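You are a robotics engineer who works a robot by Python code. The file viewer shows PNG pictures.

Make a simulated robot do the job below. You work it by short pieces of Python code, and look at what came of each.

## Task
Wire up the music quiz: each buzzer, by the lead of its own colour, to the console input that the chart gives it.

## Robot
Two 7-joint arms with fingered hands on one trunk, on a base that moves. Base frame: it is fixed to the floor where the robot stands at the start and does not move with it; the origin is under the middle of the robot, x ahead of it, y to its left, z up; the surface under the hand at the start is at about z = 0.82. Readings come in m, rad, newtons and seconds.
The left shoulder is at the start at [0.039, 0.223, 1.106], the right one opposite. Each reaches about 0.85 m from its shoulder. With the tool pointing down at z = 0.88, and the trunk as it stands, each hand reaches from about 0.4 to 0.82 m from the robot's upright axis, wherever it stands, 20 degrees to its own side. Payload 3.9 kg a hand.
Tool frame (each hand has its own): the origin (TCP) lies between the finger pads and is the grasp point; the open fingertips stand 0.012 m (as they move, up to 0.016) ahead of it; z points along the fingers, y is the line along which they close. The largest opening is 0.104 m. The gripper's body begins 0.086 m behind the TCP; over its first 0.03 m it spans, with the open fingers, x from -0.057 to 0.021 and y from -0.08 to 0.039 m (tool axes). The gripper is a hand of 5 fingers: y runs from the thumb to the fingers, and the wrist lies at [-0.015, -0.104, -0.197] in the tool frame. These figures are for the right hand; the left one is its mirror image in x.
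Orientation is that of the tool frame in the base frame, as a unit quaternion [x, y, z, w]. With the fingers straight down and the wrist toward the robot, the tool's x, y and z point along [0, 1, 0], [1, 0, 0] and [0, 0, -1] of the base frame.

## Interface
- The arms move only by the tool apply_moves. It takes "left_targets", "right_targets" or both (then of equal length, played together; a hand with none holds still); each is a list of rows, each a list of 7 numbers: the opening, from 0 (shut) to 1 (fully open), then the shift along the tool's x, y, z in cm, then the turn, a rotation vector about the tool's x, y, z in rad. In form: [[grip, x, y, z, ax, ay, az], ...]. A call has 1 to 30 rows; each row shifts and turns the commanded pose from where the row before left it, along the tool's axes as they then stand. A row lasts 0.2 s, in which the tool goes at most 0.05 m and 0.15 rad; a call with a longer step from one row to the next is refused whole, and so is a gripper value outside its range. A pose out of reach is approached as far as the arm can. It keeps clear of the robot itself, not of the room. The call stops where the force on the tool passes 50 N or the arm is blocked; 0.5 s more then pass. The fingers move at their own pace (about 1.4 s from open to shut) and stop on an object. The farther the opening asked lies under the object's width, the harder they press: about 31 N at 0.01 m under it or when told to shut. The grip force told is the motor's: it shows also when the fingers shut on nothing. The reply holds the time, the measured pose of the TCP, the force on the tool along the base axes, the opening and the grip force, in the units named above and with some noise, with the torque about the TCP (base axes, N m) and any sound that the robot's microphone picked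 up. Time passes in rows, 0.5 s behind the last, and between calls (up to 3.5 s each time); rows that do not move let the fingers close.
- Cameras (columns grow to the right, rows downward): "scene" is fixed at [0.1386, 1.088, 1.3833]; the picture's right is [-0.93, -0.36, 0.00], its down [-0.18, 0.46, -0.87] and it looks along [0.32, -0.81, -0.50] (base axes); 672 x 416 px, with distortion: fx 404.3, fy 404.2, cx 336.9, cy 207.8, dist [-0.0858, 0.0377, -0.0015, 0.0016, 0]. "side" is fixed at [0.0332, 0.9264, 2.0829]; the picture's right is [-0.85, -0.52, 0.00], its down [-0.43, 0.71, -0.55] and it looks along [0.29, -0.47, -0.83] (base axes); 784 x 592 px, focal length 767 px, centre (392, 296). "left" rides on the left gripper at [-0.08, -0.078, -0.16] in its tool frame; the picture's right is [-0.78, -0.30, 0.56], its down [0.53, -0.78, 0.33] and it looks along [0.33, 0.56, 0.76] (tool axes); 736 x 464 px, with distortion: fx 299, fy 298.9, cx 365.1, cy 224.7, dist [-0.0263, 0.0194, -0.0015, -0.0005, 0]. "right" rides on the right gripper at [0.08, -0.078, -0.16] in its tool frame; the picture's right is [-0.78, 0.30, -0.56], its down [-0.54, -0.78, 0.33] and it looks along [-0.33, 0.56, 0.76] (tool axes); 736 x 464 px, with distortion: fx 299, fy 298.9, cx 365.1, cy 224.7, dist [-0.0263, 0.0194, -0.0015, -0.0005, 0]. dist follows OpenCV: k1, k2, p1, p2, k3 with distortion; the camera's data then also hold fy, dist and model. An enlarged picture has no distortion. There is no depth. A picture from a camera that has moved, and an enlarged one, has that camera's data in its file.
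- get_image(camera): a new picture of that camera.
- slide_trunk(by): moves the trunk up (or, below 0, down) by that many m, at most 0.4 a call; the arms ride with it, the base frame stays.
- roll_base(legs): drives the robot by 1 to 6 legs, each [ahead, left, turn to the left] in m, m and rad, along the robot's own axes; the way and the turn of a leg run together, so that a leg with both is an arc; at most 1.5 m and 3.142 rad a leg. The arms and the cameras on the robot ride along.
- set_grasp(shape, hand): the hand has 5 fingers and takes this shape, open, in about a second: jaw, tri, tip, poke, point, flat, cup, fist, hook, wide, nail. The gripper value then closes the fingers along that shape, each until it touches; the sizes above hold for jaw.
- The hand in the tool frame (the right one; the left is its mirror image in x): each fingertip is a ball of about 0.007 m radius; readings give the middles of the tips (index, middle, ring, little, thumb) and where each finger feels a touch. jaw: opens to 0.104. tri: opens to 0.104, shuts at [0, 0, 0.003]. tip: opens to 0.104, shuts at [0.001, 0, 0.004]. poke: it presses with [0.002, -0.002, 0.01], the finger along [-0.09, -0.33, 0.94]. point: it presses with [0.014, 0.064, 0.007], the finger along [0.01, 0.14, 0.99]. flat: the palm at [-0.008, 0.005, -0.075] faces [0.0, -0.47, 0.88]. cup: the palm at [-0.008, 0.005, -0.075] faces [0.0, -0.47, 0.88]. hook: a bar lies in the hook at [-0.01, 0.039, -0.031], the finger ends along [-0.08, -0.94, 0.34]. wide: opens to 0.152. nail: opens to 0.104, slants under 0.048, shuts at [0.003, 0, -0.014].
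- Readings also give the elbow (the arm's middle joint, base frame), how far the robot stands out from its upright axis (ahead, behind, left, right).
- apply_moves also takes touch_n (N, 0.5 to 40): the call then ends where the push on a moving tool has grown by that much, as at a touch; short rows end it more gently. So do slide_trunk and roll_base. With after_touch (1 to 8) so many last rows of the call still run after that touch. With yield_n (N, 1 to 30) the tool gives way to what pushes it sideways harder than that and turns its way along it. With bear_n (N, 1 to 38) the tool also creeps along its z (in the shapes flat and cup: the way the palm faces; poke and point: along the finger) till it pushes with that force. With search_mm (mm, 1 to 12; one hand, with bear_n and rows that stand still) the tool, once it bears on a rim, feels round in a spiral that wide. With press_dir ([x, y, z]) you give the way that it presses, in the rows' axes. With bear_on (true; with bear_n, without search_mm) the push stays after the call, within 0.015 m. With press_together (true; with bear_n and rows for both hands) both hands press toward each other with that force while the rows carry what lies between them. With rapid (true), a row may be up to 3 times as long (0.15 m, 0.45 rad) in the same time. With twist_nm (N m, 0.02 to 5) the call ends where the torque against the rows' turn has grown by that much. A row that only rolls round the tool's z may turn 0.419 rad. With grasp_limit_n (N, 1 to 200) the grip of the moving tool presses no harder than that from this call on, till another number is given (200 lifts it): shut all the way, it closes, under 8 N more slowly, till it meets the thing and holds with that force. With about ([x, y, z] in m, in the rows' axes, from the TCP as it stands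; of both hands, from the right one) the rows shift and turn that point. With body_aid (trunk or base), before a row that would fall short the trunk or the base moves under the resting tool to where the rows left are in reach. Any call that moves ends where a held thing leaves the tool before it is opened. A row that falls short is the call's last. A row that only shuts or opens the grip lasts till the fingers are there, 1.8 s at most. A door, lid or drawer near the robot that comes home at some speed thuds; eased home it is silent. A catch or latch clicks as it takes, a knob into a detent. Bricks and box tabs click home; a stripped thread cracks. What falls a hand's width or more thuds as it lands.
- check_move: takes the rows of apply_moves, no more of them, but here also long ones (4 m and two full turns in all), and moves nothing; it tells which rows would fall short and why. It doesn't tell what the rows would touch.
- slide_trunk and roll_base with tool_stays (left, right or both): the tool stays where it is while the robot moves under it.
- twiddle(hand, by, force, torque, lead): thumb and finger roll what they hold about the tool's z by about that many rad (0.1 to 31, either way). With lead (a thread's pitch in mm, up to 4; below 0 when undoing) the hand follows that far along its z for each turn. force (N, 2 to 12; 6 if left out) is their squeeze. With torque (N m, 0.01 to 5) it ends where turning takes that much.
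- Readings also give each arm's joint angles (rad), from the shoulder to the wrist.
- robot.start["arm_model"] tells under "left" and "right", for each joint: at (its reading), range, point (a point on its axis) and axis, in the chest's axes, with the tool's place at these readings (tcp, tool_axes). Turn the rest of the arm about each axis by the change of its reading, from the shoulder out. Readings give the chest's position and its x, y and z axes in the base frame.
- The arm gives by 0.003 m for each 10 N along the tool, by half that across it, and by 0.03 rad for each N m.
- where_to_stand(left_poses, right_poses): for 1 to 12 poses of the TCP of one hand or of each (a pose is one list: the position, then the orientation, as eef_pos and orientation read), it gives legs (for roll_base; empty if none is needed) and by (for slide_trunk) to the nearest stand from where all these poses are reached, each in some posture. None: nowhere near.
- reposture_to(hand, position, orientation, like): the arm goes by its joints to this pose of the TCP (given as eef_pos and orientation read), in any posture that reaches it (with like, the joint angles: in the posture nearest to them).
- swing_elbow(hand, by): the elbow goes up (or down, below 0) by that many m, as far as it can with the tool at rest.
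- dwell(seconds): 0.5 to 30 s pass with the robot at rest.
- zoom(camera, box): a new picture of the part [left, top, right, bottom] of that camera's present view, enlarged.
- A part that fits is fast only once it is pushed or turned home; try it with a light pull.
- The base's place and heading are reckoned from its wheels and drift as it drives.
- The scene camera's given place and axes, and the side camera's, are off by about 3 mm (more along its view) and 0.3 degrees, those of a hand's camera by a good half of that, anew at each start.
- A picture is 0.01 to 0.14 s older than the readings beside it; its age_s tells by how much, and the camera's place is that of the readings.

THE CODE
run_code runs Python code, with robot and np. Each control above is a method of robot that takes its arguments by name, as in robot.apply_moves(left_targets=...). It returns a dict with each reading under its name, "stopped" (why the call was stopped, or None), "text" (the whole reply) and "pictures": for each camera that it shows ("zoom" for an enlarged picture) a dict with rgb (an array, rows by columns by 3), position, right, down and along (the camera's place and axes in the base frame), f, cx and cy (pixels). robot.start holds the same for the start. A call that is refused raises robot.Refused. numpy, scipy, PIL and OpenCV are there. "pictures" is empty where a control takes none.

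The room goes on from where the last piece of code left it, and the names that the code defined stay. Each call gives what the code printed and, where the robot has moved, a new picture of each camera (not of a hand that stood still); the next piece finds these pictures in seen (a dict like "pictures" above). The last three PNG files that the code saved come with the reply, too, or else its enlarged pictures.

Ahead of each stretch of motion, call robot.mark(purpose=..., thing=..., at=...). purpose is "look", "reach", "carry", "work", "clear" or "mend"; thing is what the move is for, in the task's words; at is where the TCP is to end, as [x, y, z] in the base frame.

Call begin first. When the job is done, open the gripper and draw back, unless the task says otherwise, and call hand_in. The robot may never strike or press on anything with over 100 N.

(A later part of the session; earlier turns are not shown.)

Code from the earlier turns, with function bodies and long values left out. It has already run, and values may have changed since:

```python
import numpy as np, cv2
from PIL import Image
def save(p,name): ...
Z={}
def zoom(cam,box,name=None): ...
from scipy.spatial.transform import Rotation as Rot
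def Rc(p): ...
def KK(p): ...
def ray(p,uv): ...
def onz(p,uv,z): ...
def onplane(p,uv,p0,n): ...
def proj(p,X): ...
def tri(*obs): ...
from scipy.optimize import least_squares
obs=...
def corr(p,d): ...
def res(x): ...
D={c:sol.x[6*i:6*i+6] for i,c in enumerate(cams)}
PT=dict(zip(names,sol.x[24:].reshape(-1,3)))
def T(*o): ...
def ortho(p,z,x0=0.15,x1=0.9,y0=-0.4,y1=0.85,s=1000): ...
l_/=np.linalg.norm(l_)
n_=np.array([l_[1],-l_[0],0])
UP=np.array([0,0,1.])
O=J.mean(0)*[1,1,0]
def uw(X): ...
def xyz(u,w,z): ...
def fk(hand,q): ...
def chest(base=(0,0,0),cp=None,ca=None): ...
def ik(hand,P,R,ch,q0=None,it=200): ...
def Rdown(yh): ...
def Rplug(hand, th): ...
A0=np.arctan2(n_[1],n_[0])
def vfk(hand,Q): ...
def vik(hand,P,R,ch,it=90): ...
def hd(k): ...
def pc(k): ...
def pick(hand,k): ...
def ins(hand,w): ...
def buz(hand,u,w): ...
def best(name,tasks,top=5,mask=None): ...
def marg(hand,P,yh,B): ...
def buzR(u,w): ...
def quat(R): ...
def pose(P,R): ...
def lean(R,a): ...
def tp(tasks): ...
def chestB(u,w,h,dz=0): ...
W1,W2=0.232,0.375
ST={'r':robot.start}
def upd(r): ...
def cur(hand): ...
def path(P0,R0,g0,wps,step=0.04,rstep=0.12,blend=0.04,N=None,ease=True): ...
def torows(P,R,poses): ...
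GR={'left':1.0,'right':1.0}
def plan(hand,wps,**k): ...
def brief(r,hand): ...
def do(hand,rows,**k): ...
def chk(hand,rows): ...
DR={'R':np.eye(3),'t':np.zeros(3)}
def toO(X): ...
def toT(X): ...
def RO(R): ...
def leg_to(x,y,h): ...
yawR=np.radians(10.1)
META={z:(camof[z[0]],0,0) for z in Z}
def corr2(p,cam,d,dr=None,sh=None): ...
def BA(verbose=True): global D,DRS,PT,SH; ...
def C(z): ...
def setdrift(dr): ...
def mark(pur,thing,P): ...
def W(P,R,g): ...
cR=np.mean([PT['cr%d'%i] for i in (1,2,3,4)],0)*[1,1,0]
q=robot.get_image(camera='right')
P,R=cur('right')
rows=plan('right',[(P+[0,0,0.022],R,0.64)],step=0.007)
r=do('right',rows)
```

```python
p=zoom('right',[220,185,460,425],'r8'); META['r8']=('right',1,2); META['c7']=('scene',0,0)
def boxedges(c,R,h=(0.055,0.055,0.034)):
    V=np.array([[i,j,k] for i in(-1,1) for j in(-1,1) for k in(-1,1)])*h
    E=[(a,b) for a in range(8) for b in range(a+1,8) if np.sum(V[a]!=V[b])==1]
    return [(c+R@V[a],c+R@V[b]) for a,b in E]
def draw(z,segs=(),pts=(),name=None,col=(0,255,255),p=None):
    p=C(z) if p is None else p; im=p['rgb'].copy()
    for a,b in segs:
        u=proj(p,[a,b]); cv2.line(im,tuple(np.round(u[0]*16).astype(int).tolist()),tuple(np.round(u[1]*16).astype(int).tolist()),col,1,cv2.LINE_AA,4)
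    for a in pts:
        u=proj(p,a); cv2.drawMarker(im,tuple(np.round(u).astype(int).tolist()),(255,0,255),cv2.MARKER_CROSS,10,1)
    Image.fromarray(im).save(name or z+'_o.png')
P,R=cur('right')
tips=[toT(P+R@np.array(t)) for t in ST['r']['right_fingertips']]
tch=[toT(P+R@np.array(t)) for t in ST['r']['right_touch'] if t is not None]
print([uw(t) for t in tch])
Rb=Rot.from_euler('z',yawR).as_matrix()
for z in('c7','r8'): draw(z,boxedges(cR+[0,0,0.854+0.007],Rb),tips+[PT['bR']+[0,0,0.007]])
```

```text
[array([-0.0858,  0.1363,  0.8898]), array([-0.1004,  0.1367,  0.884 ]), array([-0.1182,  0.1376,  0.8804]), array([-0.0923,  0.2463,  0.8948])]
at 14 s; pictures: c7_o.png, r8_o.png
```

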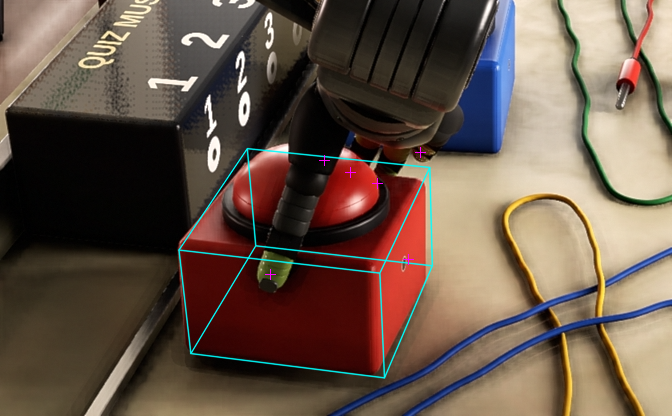

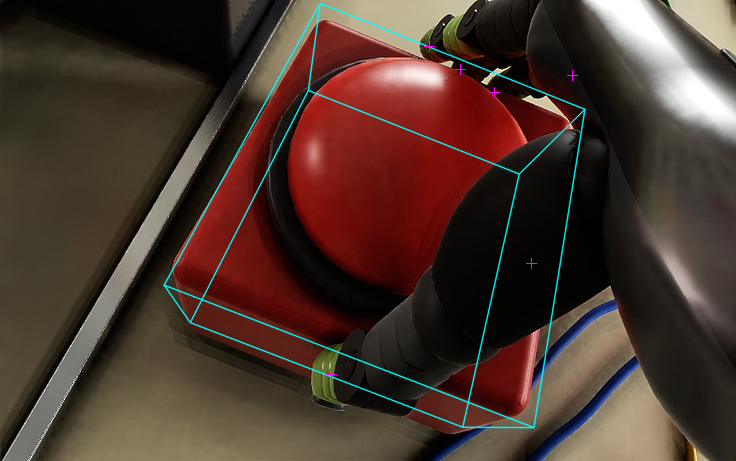

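```python
def fitrigid(model,ob,c0):
    def res(x):
        R=Rot.from_rotvec(x[3:]).as_matrix()
        return np.concatenate([proj(C(z),c0+x[:3]+R@(model[k]-c0))-uv for k,z,uv in ob])
    s=least_squares(res,np.zeros(6),x_scale=0.001); print('res',np.round(s.fun,1)); return s.x
c0=cR+[0,0,0.854]
x=fitrigid(PT,[('cr1','c7',(178,243)),('cr2','c7',(372,268)),('cr3','c7',(426,180)),('bR','c7',(404,263)),('cr1','r8',(170,272)),('cr4','r8',(325,18)),('cr2','r8',(524,414)),('cr3','r8',(572,119))],c0)
print(x[:3]@np.c_[n_,l_,UP]*1000,np.degrees(x[3:]@np.c_[n_,l_,UP]))
Rb2=Rot.from_rotvec(x[3:]).as_matrix()@Rb
for i in(-1,1):
    for j in(-1,1): print(uw(c0+x[:3]+Rb2@[i*0.055,j*0.055,-0.034]))
print([np.round(Rb2.T@(t-c0-x[:3]),4) for t in tch])
```

```text
res [ 2.6  0.7  1.  -0.   0.3 -0.9  1.5 -0.2 -0.  -2.3 -3.5 -0.3 -0.3  1.6 -0.   0.9]
[0.5099 1.4113 5.2351] [ 4.0489  0.8496 -1.3259]
[-0.1507  0.1429  0.8224]
[-0.1466  0.2526  0.8301]
[-0.0408  0.1389  0.8205]
[-0.0367  0.2486  0.8283]
[array([ 0.009 , -0.0545,  0.0346]), array([-0.0056, -0.0549,  0.0286]), array([-0.0233, -0.055 ,  0.0248]), array([-0.0016,  0.0553,  0.0318])]
at 14 s; pictures: none, as the robot has not moved
```

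```python
P,R=cur('right'); Pt,Rt=toT(P),DR['R'].T@R
BH={'p':Rt.T@(c0+x[:3]-Pt),'R':Rt.T@Rb2}   # box in hand
RA=Rot.from_euler('z',A0).as_matrix()
def boxpose(c,Rbx,g):
    Rh=Rbx@BH['R'].T; return W(np.array(c)-Rh@BH['p'],Rh,g)
wps=[boxpose(xyz(-0.09,0.205,0.873),RA,0.64),boxpose(xyz(-0.055,W1,0.874),RA,0.64),boxpose(xyz(0.048,W1,0.872),RA,0.64)]
rows=plan('right',wps,step=0.016,rstep=0.04)
if chk('right',rows):
    r=do('right',rows); print(r['right_fingertips'],r.get('right_touch'))
    p=zoom('scene',[170,175,290,285],'c8'); p=zoom('right',[200,165,460,425],'r9')
```

```text
14 every row is in reach
right t 16.4 stop stopped in row 9 (right hand): the held thing left the tool; the commanded pose is now the measured one pos [0.5661 0.4606 0.9109] uwz [-0.0377  0.2329  0.9109] F [0.1, -0.6, -0.1] Tq [0.01, -0.02, -0.03] w 0.0972 gf 0.0 q [2.101, 0.578, -2.272, 1.696, -1.752, 1.737, -0.089]
   > right joints allow a turn about the tool's z of: [3.491, -2.443]
   > stopped in row 9 (right hand): the held thing left the tool; the commanded pose is now the measured one
[[0.0065, 0.051, 0.0051], [-0.0103, 0.0556, 0.0037], [-0.0275, 0.0565, 0.0001], [-0.0425, 0.0557, -0.0184], [0.0009, -0.0573, 0.0033]] [None, None, [-0.0296, 0.052, 0.003], None, None]
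at 16 s; pictures: scene, right, side, 073_zoom.png, 074_zoom.png
```

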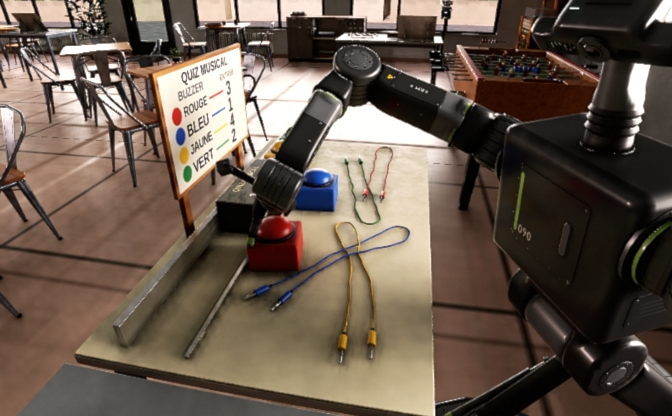

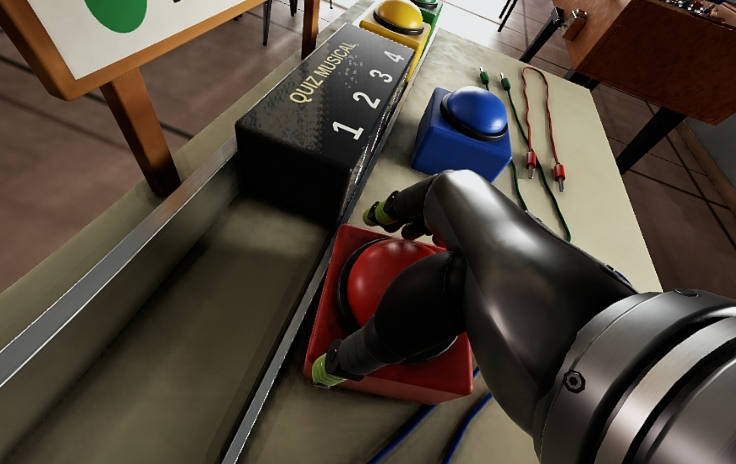

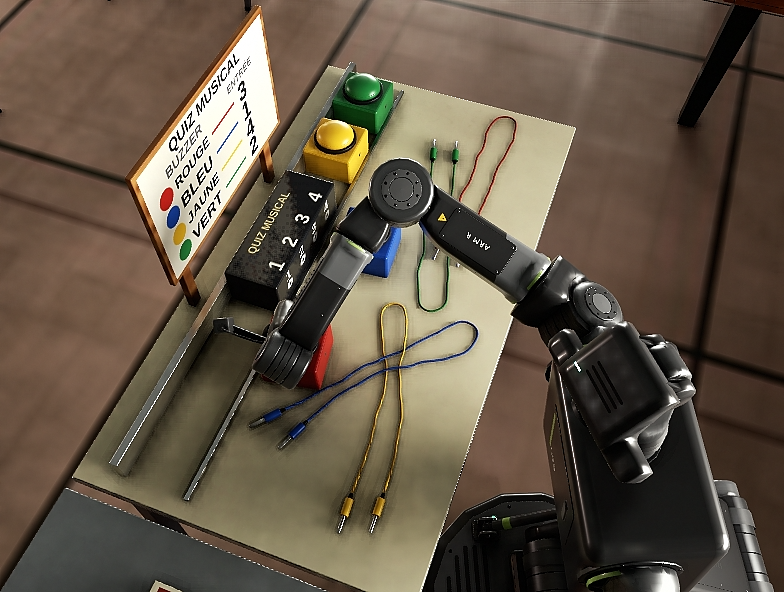

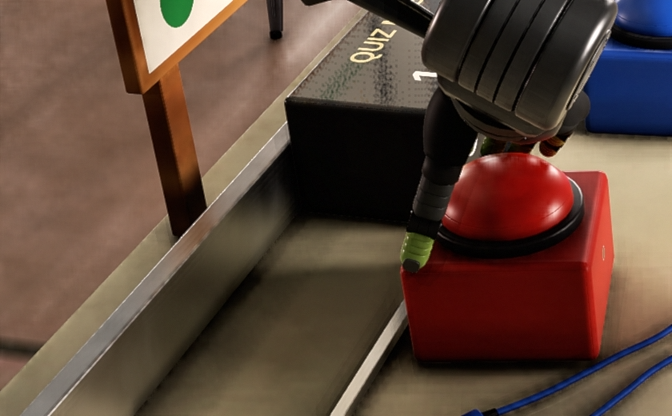

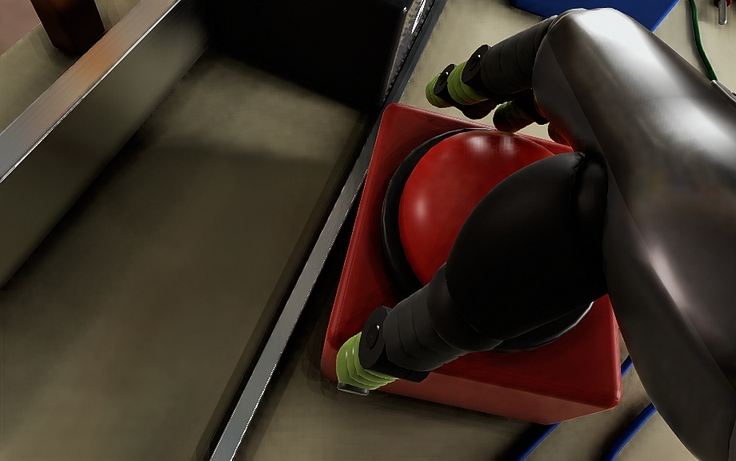

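```python
META['r9']=('right',1,3); META['c8']=('scene',0,0)
print(ST['r']['text'][-400:])
x=fitrigid(PT,[('cr1','c8',(401,268)),('cr2','c8',(592,266)),('cr3','c8',(607,172)),('bR','c8',(604,253)),('cr4','r9',(386,103)),('cr2','r9',(620,405)),('cr1','r9',(325,352))],c0)
print(x[:3]@np.c_[n_,l_,UP]*1000,np.degrees(x[3:]@np.c_[n_,l_,UP]))
Rb2=Rot.from_rotvec(x[3:]).as_matrix()@Rb
for i in(-1,1):
    for j in(-1,1): print(uw(c0+x[:3]+Rb2@[i*0.055,j*0.055,-0.034]))
for z in('c8','r9'): draw(z,boxedges(c0+x[:3],Rb2))
```

```text
ool's z of: [3.491, -2.443]
trunk travel left (down, up): [-0.223, 0.168]
robot x, y, heading: [-0.0531, 0.4339, 0.596]
stands out: [0.559, 0.406, 0.651, 0.468]
chest position: [-0.0549, 0.4351, 1.1081]
chest axes: [[0.8235, 0.5581, -0.1021], [-0.5611, 0.8277, -0.0012], [0.0839, 0.0583, 0.9948]]
stopped in row 9 (right hand): the held thing left the tool; the commanded pose is now the measured one
res [ 1.   1.7 -3.5  2.6 -3.5 -0.4 -1.5  0.2 -1.5  0.1  2.7  1.8  3.2 -3.1]
[21.8083 30.0967  1.9832] [-0.4649  1.3947 11.0052]
[-0.1171  0.1578  0.8237]
[-0.1366  0.2661  0.823 ]
[-0.0088  0.1773  0.821 ]
[-0.0283  0.2855  0.8203]
at 16 s; pictures: c8_o.png, r9_o.png
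```

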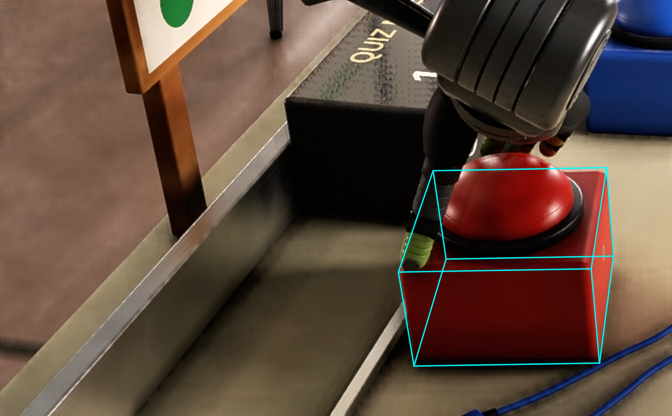

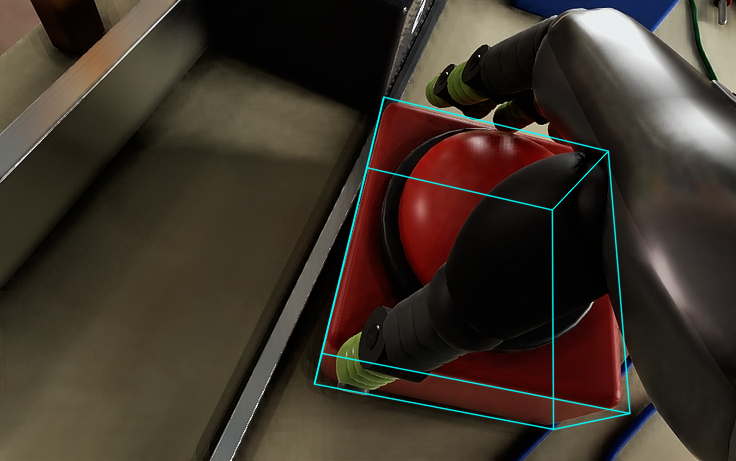

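```python
cR2=(c0+x[:3])*[1,1,0]; yR2=yawR+x[5]; L10=np.radians(10)
def nv(a): return np.array([np.cos(a),np.sin(a),0])
def bgrip(c,yaw,z,g): return W(c*np.array([1,1,0])+0.004*nv(yaw)+[0,0,z],lean(Rplug('right',yaw),L10),g)
P,R=cur('right')
rows=plan('right',[(P+[0,0,0.006],R,0.85),bgrip(cR2,yR2,0.912,0.9),bgrip(cR2,yR2,0.881,0.9)],step=0.015,rstep=0.08,blend=0.015)
rows[0][0]=rows[1][0]=0.88
rows+=[[0.64,0,0,0,0,0,0]]*4
if chk('right',rows):
    mark('mend','red buzzer',bgrip(cR2,yR2,0.881,0.9)[0]); r=do('right',rows); print(r['right_fingertips'],r.get('right_touch'))
```

```text
12 every row is in reach
right t 20.1 stop stopped in row 12 (right hand): the held thing left the tool; the commanded pose is now the measured one pos [0.5397 0.439  0.8832] uwz [-0.0679  0.217   0.8832] F [0.9, -3.4, 2.0] Tq [-0.09, -0.06, -0.03] w 0.1187 gf 5.4 q [2.093, 0.689, -2.257, 1.765, -1.705, 1.677, -0.314]
   > right joints allow a turn about the tool's z of: [3.665, -2.094]
   > stopped in row 12 (right hand): the held thing left the tool; the commanded pose is now the measured one
[[0.0064, 0.061, 0.002], [-0.0112, 0.0613, 0.0019], [-0.0282, 0.0605, -0.0002], [-0.0424, 0.0566, -0.0183], [0.0007, -0.0681, -0.0036]] [[0.0062, 0.0494, -0.0085], None, None, None, [-0.0012, -0.06, -0.0102]]
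at 20 s; pictures: scene, right, side
```

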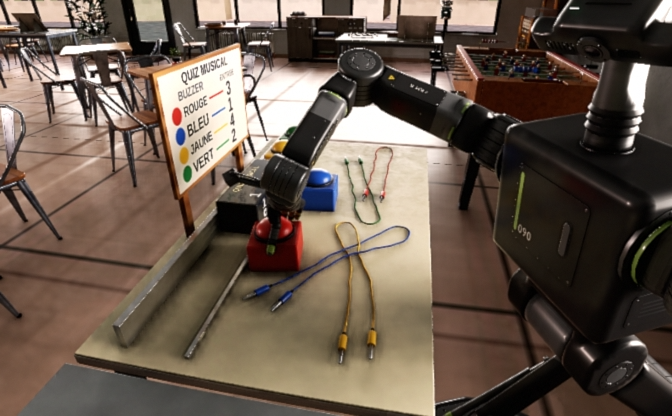

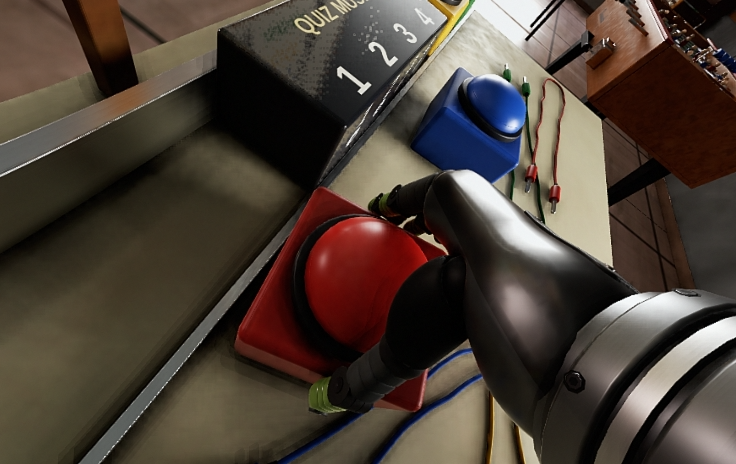

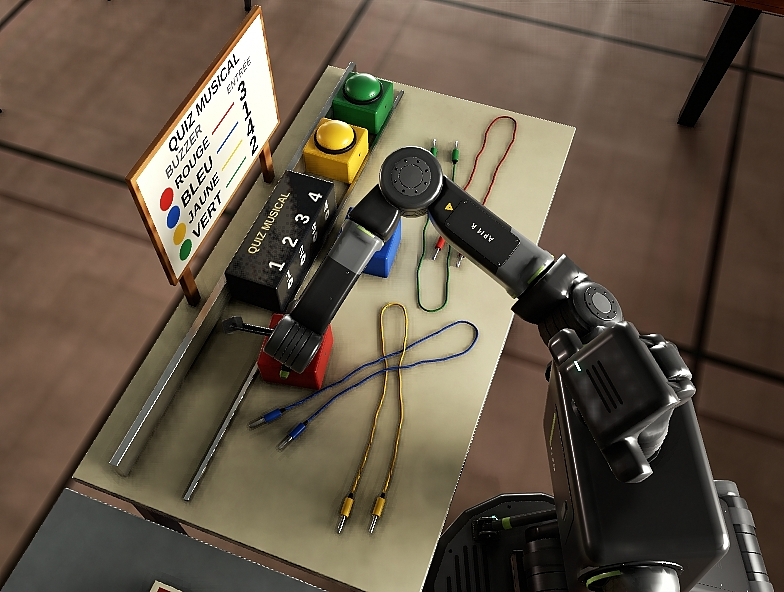

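```python
P,R=cur('right')
a=bgrip(cR2,yR2,0.886,0.62); b=bgrip(xyz(-0.0655,0.214,0),A0-0.01,0.886,0.62)
rows=torows(P,R,[a]*4)+torows(a[0],a[1],path(a[0],a[1],0.62,[b],step=0.005,rstep=0.035))
mark('mend','red buzzer',b[0]); r=do('right',rows); print(r['right_fingertips'],r.get('right_touch'))
p=zoom('scene',[210,185,330,285],'c8'); p=zoom('right',[200,165,460,425],'r9')
```

```text
right t 23.0 stop None pos [0.546  0.4403 0.8854] uwz [-0.0615  0.217   0.8854] F [-1.8, 1.3, 3.7] Tq [-0.12, -0.05, 0.09] w 0.1078 gf 17.1 q [2.065, 0.661, -2.231, 1.66, -1.62, 1.726, -0.237]
   > right joints allow a turn about the tool's z of: [3.491, -2.443]
[[0.0053, 0.058, 0.0026], [-0.0105, 0.0574, 0.004], [-0.0278, 0.0573, 0.0], [-0.0424, 0.0566, -0.0183], [0.0009, -0.0655, -0.0012]] [[0.006, 0.0501, -0.0039], [-0.0127, 0.0515, 0.0041], [-0.0276, 0.052, 0.0002], None, [0.0014, -0.0601, -0.0048]]
at 23 s; pictures: scene, right, side, 080_zoom.png, 081_zoom.png
```

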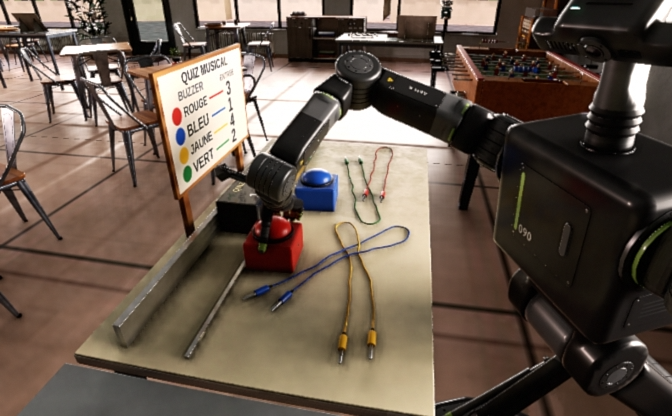

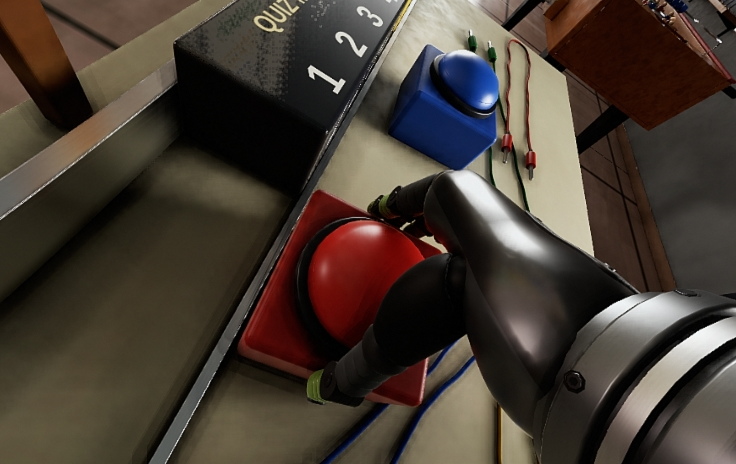

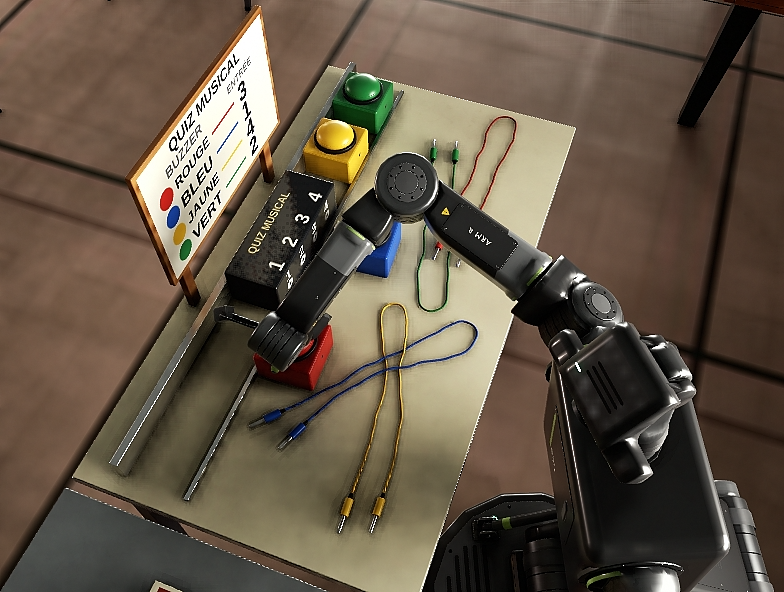

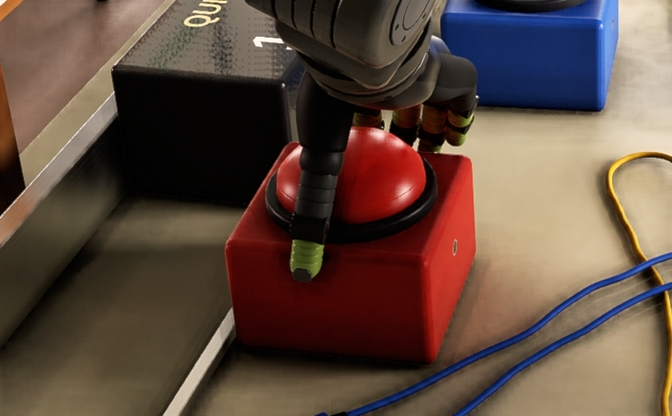

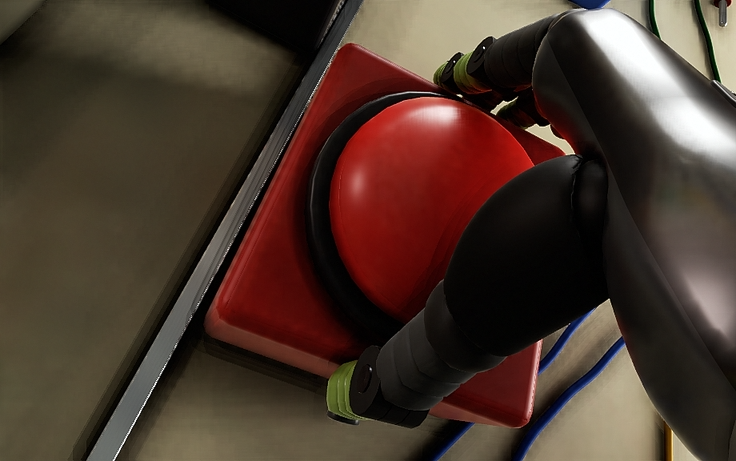

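```python
META['r9']=('right',1,4)
x=fitrigid(PT,[('cr1','c8',(226,242)),('cr2','c8',(419,255)),('cr3','c8',(471,156)),('bR','c8',(455,247)),('cr4','r9',(346,42)),('cr2','r9',(526,425)),('cr1','r9',(209,308))],c0)
print(x[:3]@np.c_[n_,l_,UP]*1000,np.degrees(x[3:]@np.c_[n_,l_,UP]))
Rb2=Rot.from_rotvec(x[3:]).as_matrix()@Rb
for i in(-1,1):
    for j in(-1,1): print(uw(c0+x[:3]+Rb2@[i*0.055,j*0.055,-0.034]))
print('socket',uw(onz(C('c8'),(455,247),0.8605)))
p=zoom('side',[240,395,330,460],'s8')
```

```text
res [-2.2  0.4  2.3  2.9 -0.1  0.  -0.6 -2.1 -3.  -0.   1.2  2.3  1.6 -2.7]
[25.78   28.2506  0.744 ] [1.3465 2.2041 1.7631]
[-0.1233  0.165   0.8216]
[-0.1251  0.275   0.8242]
[-0.0134  0.1669  0.8174]
[-0.0152  0.2769  0.82  ]
socket [-0.1226  0.2173  0.8605]
at 23 s; pictures: 083_zoom.png
```

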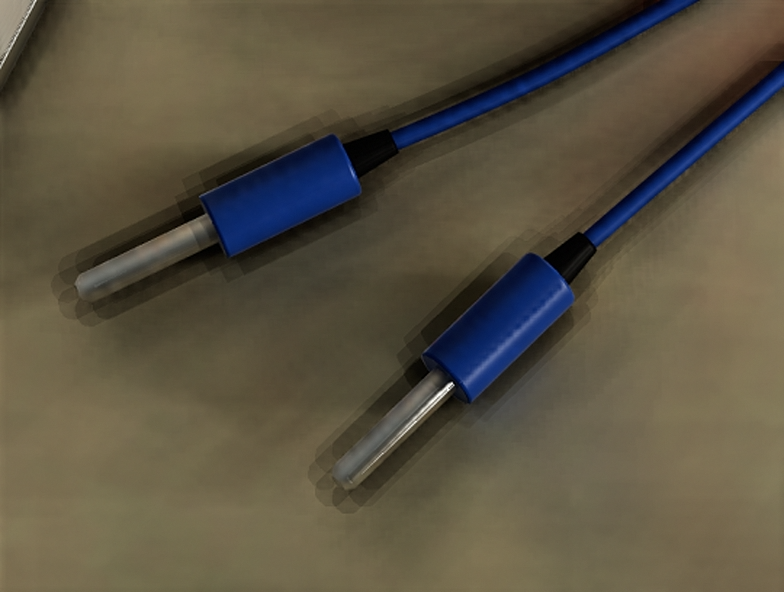

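```python
P,R=cur('right')
def pcen(t,c): v=np.array(t)-np.array(c); v[2]=0; v/=np.linalg.norm(v); return (np.array(t)+np.array(c))/2-0.010*v,np.arctan2(v[1],v[0])
META['s8']=('side',0,0)
B2,hB2=pcen(onz(C('s8'),(339,482),0.8268),onz(C('s8'),(591,241),0.8268)); B1,hB1=pcen(onz(C('s8'),(78,291),0.8268),onz(C('s8'),(396,140),0.8268))
print(uw(B1),np.degrees(hB1),uw(B2),np.degrees(hB2), uw(pc('B1')),uw(pc('B2')))
mark('clear','red buzzer',P+[0,0,0.07])
rows=[[0.85,0,0,0,0,0,0]]*2; GR['right']=0.85
wp=[(P+[0,0,0.075],R,0.85),W(B2*[1,1,0]+[0,0,0.945],Rplug('right',hB2),0.75)]
rows+=plan('right',wp,step=0.035,blend=0.03)
if chk('right',rows):
    r=do('right',rows)
    mark('reach','blue lead plug',toO(B2))
    r=upd(robot.set_grasp(shape='tri',hand='right')); GR['right']=1; brief(r,'right'); print(r['right_fingertips'])
    p=zoom('scene',[200,110,380,320])
```

```text
[-0.0774  0.343   0.8268] 59.71339962775325 [-0.1313  0.3539  0.8268] 79.18345253189366 [-0.077   0.3406  0.8261] [-0.1304  0.3535  0.8262]
17 every row is in reach
right t 28.6 stop None pos [0.4505 0.5586 0.9445] uwz [-0.1311  0.3522  0.9445] F [-0.1, 0.2, -0.5] Tq [0.03, -0.01, 0.04] w 0.1147 gf 0.0 q [2.203, 0.564, -2.094, 1.983, -1.803, 1.527, -1.007]
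   > right joints allow a turn about the tool's z of: [4.538, -1.571]
right t 29.5 stop None pos [0.4508 0.5587 0.945 ] uwz [-0.1307  0.3523  0.945 ] F [-0.4, -1.1, 0.0] Tq [0.04, 0.01, 0.02] w 0.0966 gf 0.1 q [2.203, 0.564, -2.093, 1.983, -1.803, 1.529, -1.007]
[[0.0087, 0.0595, 0.0036], [-0.0088, 0.0604, 0.0036], [-0.0257, -0.0084, -0.0509], [-0.0359, -0.009, -0.0569], [-0.0006, -0.0589, 0.0014]]
at 30 s; pictures: scene, right, side, 087_zoom.png
```

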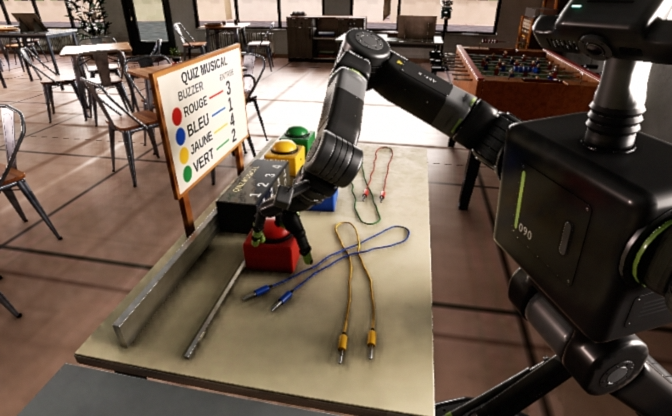

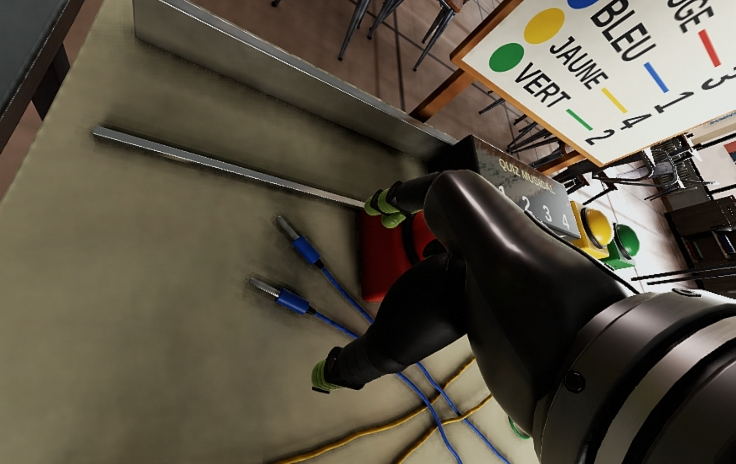

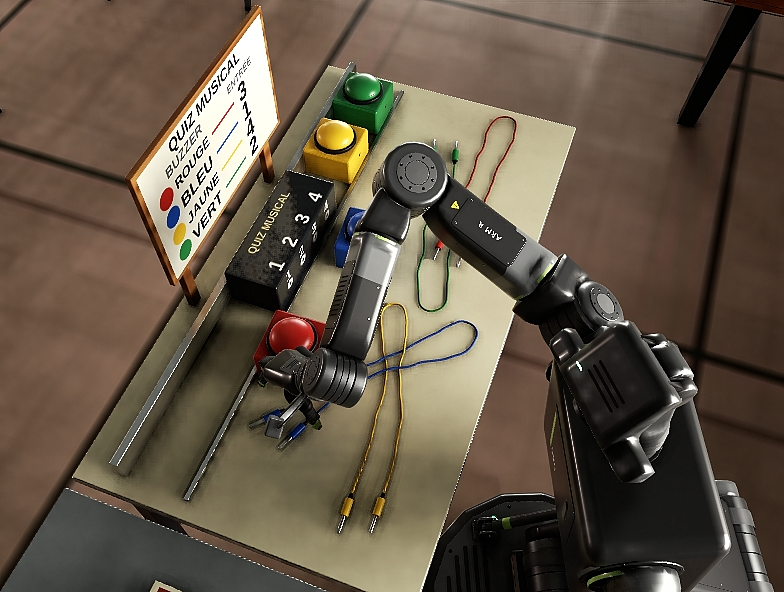

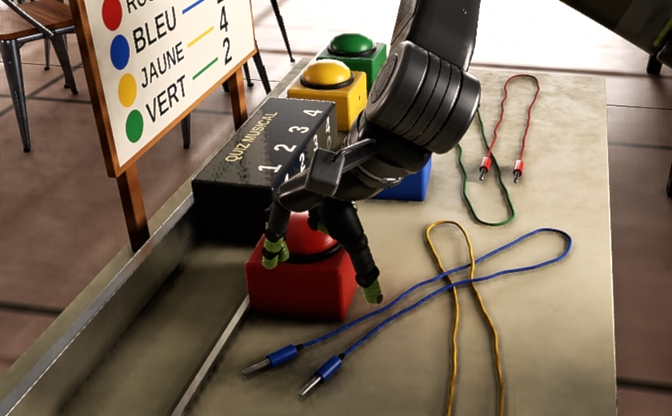

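```python
SHOT=[10]
def zz(cam,box,name):
    p=zoom(cam,box,name); SHOT[0]+=1
    META[name]=(cam,STAND[0] if cam in('left','right') else 0,SHOT[0]); return C(name)
STAND=[1]
def zat(cam,X,half,name):
    p=robot.get_image(camera=cam)['pictures'][cam]
    pc_=corr2(p,cam,D[cam],DRS.get(STAND[0])); u=proj(pc_,X); H,Wd=p['rgb'].shape[:2]
    hw=half*Wd/H; x0=np.clip(u[0]-hw,0,Wd-2*hw); y0=np.clip(u[1]-half,0,H-2*half)
    return zz(cam,[x0,y0,x0+2*hw,y0+2*half],name)
def plugsegs(c,d):
    d=np.array(d,float); d/=np.linalg.norm(d); s=np.cross(UP,d); s/=np.linalg.norm(s)
    return [(c-0.025*d,c+0.045*d),(c+0.015*d-0.007*s,c+0.015*d+0.007*s),(c-0.015*d-0.007*s,c-0.015*d+0.007*s)]
zat('right',(B1+B2)/2,65,'h')
draw('h',plugsegs(B1,nv(hB1))+plugsegs(B2,nv(hB2)),name='h.png')
```

```text
at 32 s; pictures: h.png
```

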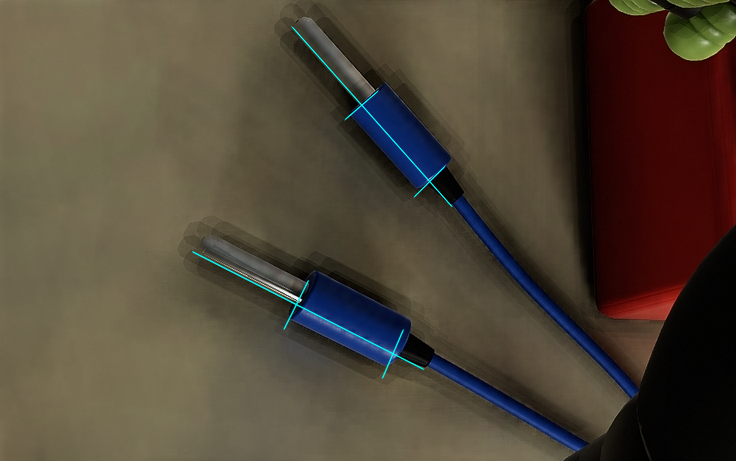

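```python
Z['h1']=Z['h'];META['h1']=META['h']
obs['B1t']+=[('h1',(300,19)),('s8',(78,291))];obs['B1c']+=[('h1',(457,199)),('s8',(396,140))]
obs['B2t']+=[('h1',(204,243)),('s8',(339,482))];obs['B2c']+=[('h1',(430,357)),('s8',(591,241))]
BA(False)
for n in ('B1t','B1c','B2t','B2c','j1','j4'): print(n,PT[n],[tuple(np.round(proj(C(z),PT[n])-uv,1).tolist()) for z,uv in obs[n]])
print(SH)
```

```text
scene [ 1.1397 -0.4522 -0.3522] [-0.4281 -0.0305 -0.1237]
side [-0.1901  0.805  -0.811 ] [ 0.0999 -0.0171 -0.0101]
left [-0.7148  0.6722  0.9023] [-0.2305 -0.1124 -0.0544]
right [-0.7126  0.2852 -1.5696] [-0.0141 -0.0444  0.0086]
stand 1 [  2.     -11.6877] -0.7617329348668137
B1t [0.5362 0.5885 0.8279] [(-3.0, 2.1), (-1.2, -0.3), (-0.5, 0.5), (0.7, -0.9)]
B1c [0.5004 0.5286 0.8292] [(-0.2, 4.1), (0.5, 0.5), (1.7, 0.0), (-0.3, 0.0)]
B2t [0.468  0.5936 0.8251] [(1.1, 0.4), (2.1, 0.4), (-1.1, -1.4), (0.1, -1.0)]
B2c [0.4548 0.5253 0.8261] [(1.3, 0.3), (0.0, 0.6), (0.1, 1.2), (-1.5, -0.5)]
j1 [0.6368 0.3167 0.8611] [(0.3, -0.4), (0.4, 0.2), (0.1, 0.1), (0.2, 1.1), (-0.1, 0.1)]
j4 [0.6709 0.1397 0.8611] [(0.1, -0.2), (-0.0, -0.1), (0.4, -0.4), (-0.2, 0.4)]
{('left', 0): array([ 0.    ,  0.0001, -0.    ,  0.0003,  0.0001,  0.0006]), ('right', 0): array([-0.    , -0.0001, -0.    , -0.0002,  0.0002, -0.    ]), ('right', 1): array([ 0.0001, -0.    ,  0.0001, -0.0004, -0.0004, -0.    ]), ('right', 11): array([-0.0001,  0.    ,  0.    ,  0.0001,  0.0002, -0.0001])}
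at 32 s; pictures: none, as the robot has not moved
```

```python
zat('scene',(B1+B2)/2,28,'c9')
```

```text
at 34 s; pictures: 092_zoom.png
```

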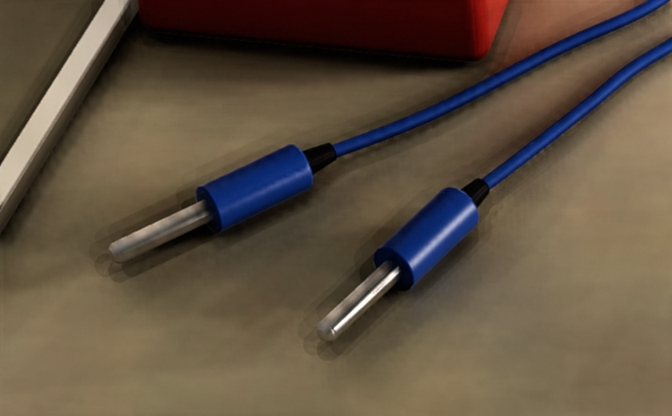

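```python
for k,uv in (('B1t',(111,254)),('B1c',(333,152)),('B2t',(324,335)),('B2c',(485,186))):
    obs[k+'2']=obs[k][2:]+[('c9',uv)]; obs[k]=obs[k][:2]
BA(False)
for n in ('B1t2','B1c2','B2t2','B2c2','j1','j4'): print(n,PT[n],[tuple(np.round(proj(C(z),PT[n])-uv,1).tolist()) for z,uv in obs[n]])
setdrift(DRS[1])
def reframe():
    global O,n_,l_,A0
    J=np.array([PT['j%d'%i] for i in (1,2,3,4)]); l_=J[0]-PT['bG']; l_[2]=0; l_/=np.linalg.norm(l_); n_=np.array([l_[1],-l_[0],0]); O=J.mean(0)*[1,1,0]; A0=np.arctan2(n_[1],n_[0])
reframe()
B2,hB2=pcen(PT['B2t2'],PT['B2c2']);B1,hB1=pcen(PT['B1t2'],PT['B1c2']);print(uw(B1),np.degrees(hB1),uw(B2),np.degrees(hB2))
# fingertips in the hand camera
P,R=cur('right'); p=robot.get_image(camera='right')['pictures']['right']
p=zz('right',[280,170,440,410],'h')
draw('h',pts=[toT(P+R@np.array(t)) for t in ST['r']['right_fingertips']],name='h.png')
```

```text
scene [ 1.4007 -0.6376 -0.6745] [-0.4422 -0.0233 -0.1217]
side [-0.3059  0.7916 -0.5472] [ 0.1085 -0.0221 -0.0102]
left [-0.7749  0.6654  0.9188] [-0.232  -0.1163 -0.0542]
right [-0.7447  0.1738 -1.6156] [-0.0126 -0.0446  0.0059]
stand 1 [  1.945  -11.5459] -0.7560535808304141
B1t2 [0.537  0.5885 0.8264] [(-0.4, 0.3), (-0.6, -0.4), (0.6, 0.1)]
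B1c2 [0.502  0.5275 0.8251] [(0.7, -0.4), (-0.4, 0.3), (0.8, 0.2)]
B2t2 [0.4678 0.5938 0.8255] [(-1.0, -0.7), (0.9, -0.5), (-0.2, 0.1)]
B2c2 [0.4548 0.5251 0.8254] [(0.4, 1.6), (-0.3, -0.1), (-0.9, 0.2)]
j1 [0.6368 0.3168 0.8612] [(0.3, -0.4), (0.4, 0.2), (0.1, 0.1), (0.2, 1.1), (-0.1, 0.1)]
j4 [0.671  0.1398 0.8611] [(0.1, -0.2), (-0.0, -0.1), (0.4, -0.4), (-0.2, 0.5)]
[-0.0764  0.3415  0.8257] 60.08961517943072 [-0.1304  0.3522  0.8255] 79.28635439919348
at 36 s; pictures: h.png
```

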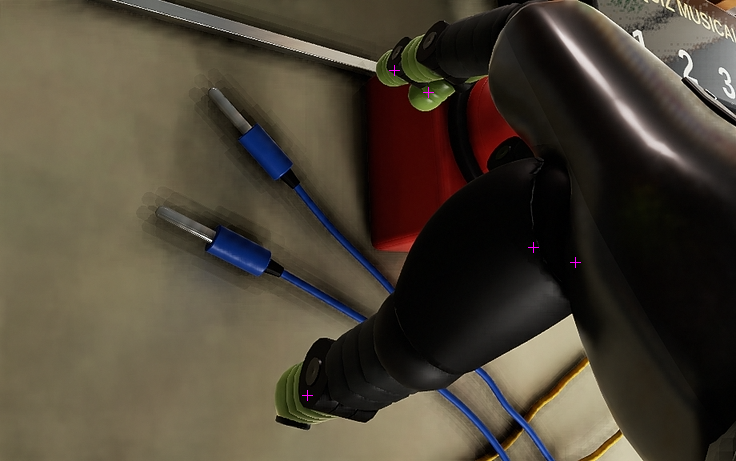

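```python
L2=np.radians(2)
def pgrip(hand,c,h,z,g):
    return W(c*np.array([1,1,0])-0.0035*nv(h)+[0,0,z],lean(Rplug(hand,h),L2 if hand=='right' else -L2),g)
wp=[pgrip('right',B2,hB2,0.875,0.33),pgrip('right',B2,hB2,0.835,0.33)]
rows=plan('right',wp,step=0.022,blend=0.02)
for i in range(1,len(rows)): rows[i][0]=0.33
mark('reach','blue lead plug',wp[-1][0])
if chk('right',rows):
    r=do('right',rows); print(r['right_fingertips'],r.get('right_touch'))
    zat('right',B2,50,'h'); zat('scene',B2,30,'c')
```

```text
7 every row is in reach
right t 37.9 stop None pos [0.4533 0.5571 0.8346] uwz [-0.1304  0.3493  0.8346] F [1.1, -0.5, 0.0] Tq [0.02, 0.03, -0.02] w 0.0348 gf 0.2 q [1.977, 0.543, -2.194, 1.984, -2.058, 1.417, -0.831]
   > right joints allow a turn about the tool's z of: [4.538, -1.396]
[[0.0087, 0.0235, 0.0041], [-0.0091, 0.0247, 0.0041], [-0.0251, -0.0074, -0.0561], [-0.0365, -0.0082, -0.0621], [-0.0003, -0.0252, 0.0031]] None
at 38 s; pictures: scene, right, side, 098_zoom.png, 100_zoom.png
```

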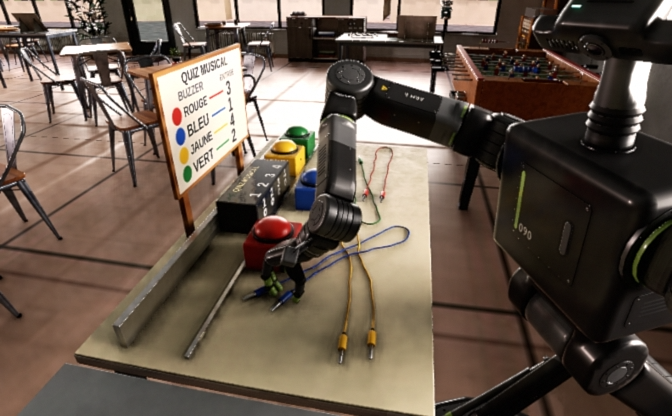

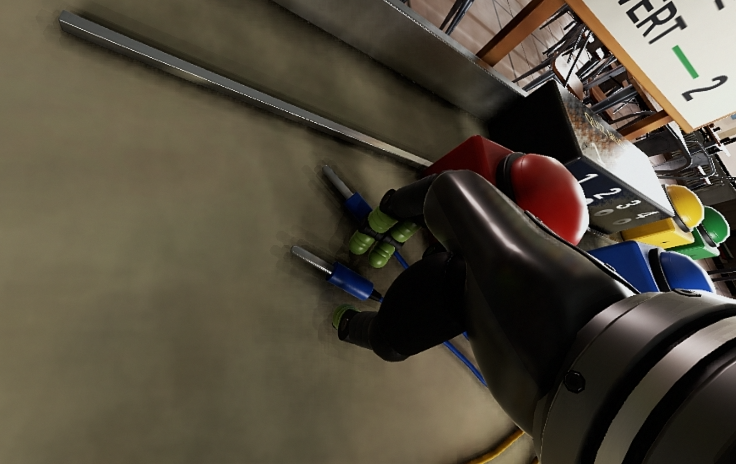

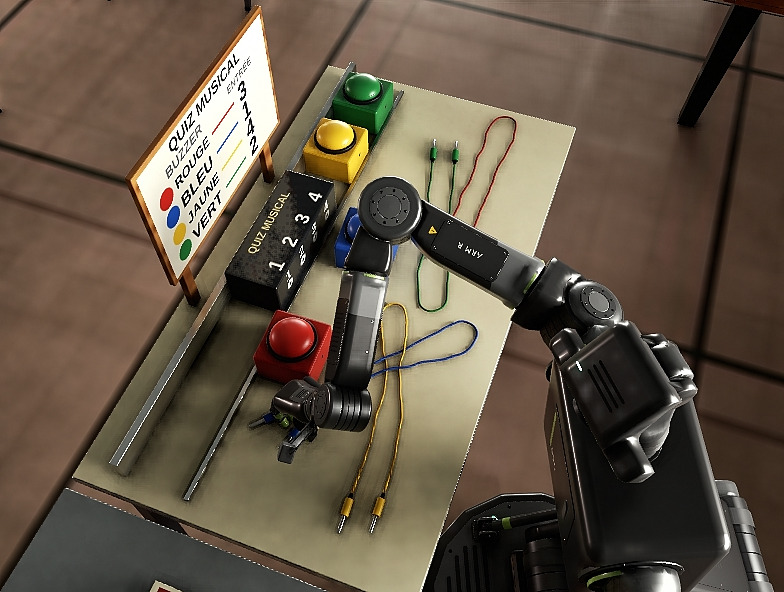

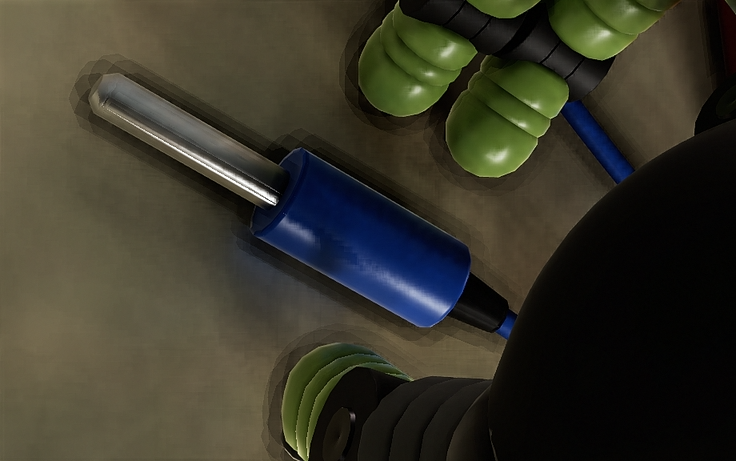

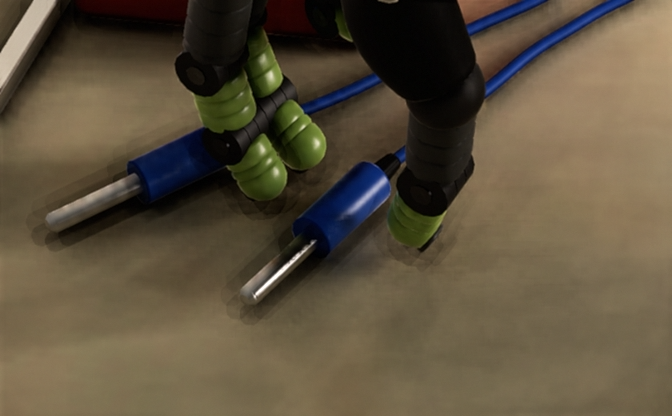

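```python
r=do('right',[[0.33,0,0,0,0,0,0]]*4+[[0,0,0,0,0,0,0]],bear_n=2.5); print(r['right_fingertips'],r.get('right_touch'))
zat('right',B2,50,'h'); zat('scene',B2,30,'c')
```

```text
right t 40.3 stop None pos [0.451  0.5574 0.8317] uwz [-0.1326  0.3501  0.8317] F [0.4, -0.2, 1.8] Tq [0.04, 0.0, 0.0] w 0.0104 gf 31.0 q [1.969, 0.539, -2.196, 1.981, -2.065, 1.414, -0.826]
   > right joints allow a turn about the tool's z of: [4.538, -1.396]
[[0.008, 0.0101, 0.0039], [-0.0087, 0.0105, 0.0032], [-0.0254, -0.007, -0.0579], [-0.0358, -0.0078, -0.0636], [0.0, -0.011, 0.0017]] [[0.0075, 0.0065, 0.0036], [-0.0096, 0.0068, 0.0036], None, None, [0.0004, -0.0073, 0.0029]]
at 40 s; pictures: scene, right, side, 104_zoom.png, 106_zoom.png
```

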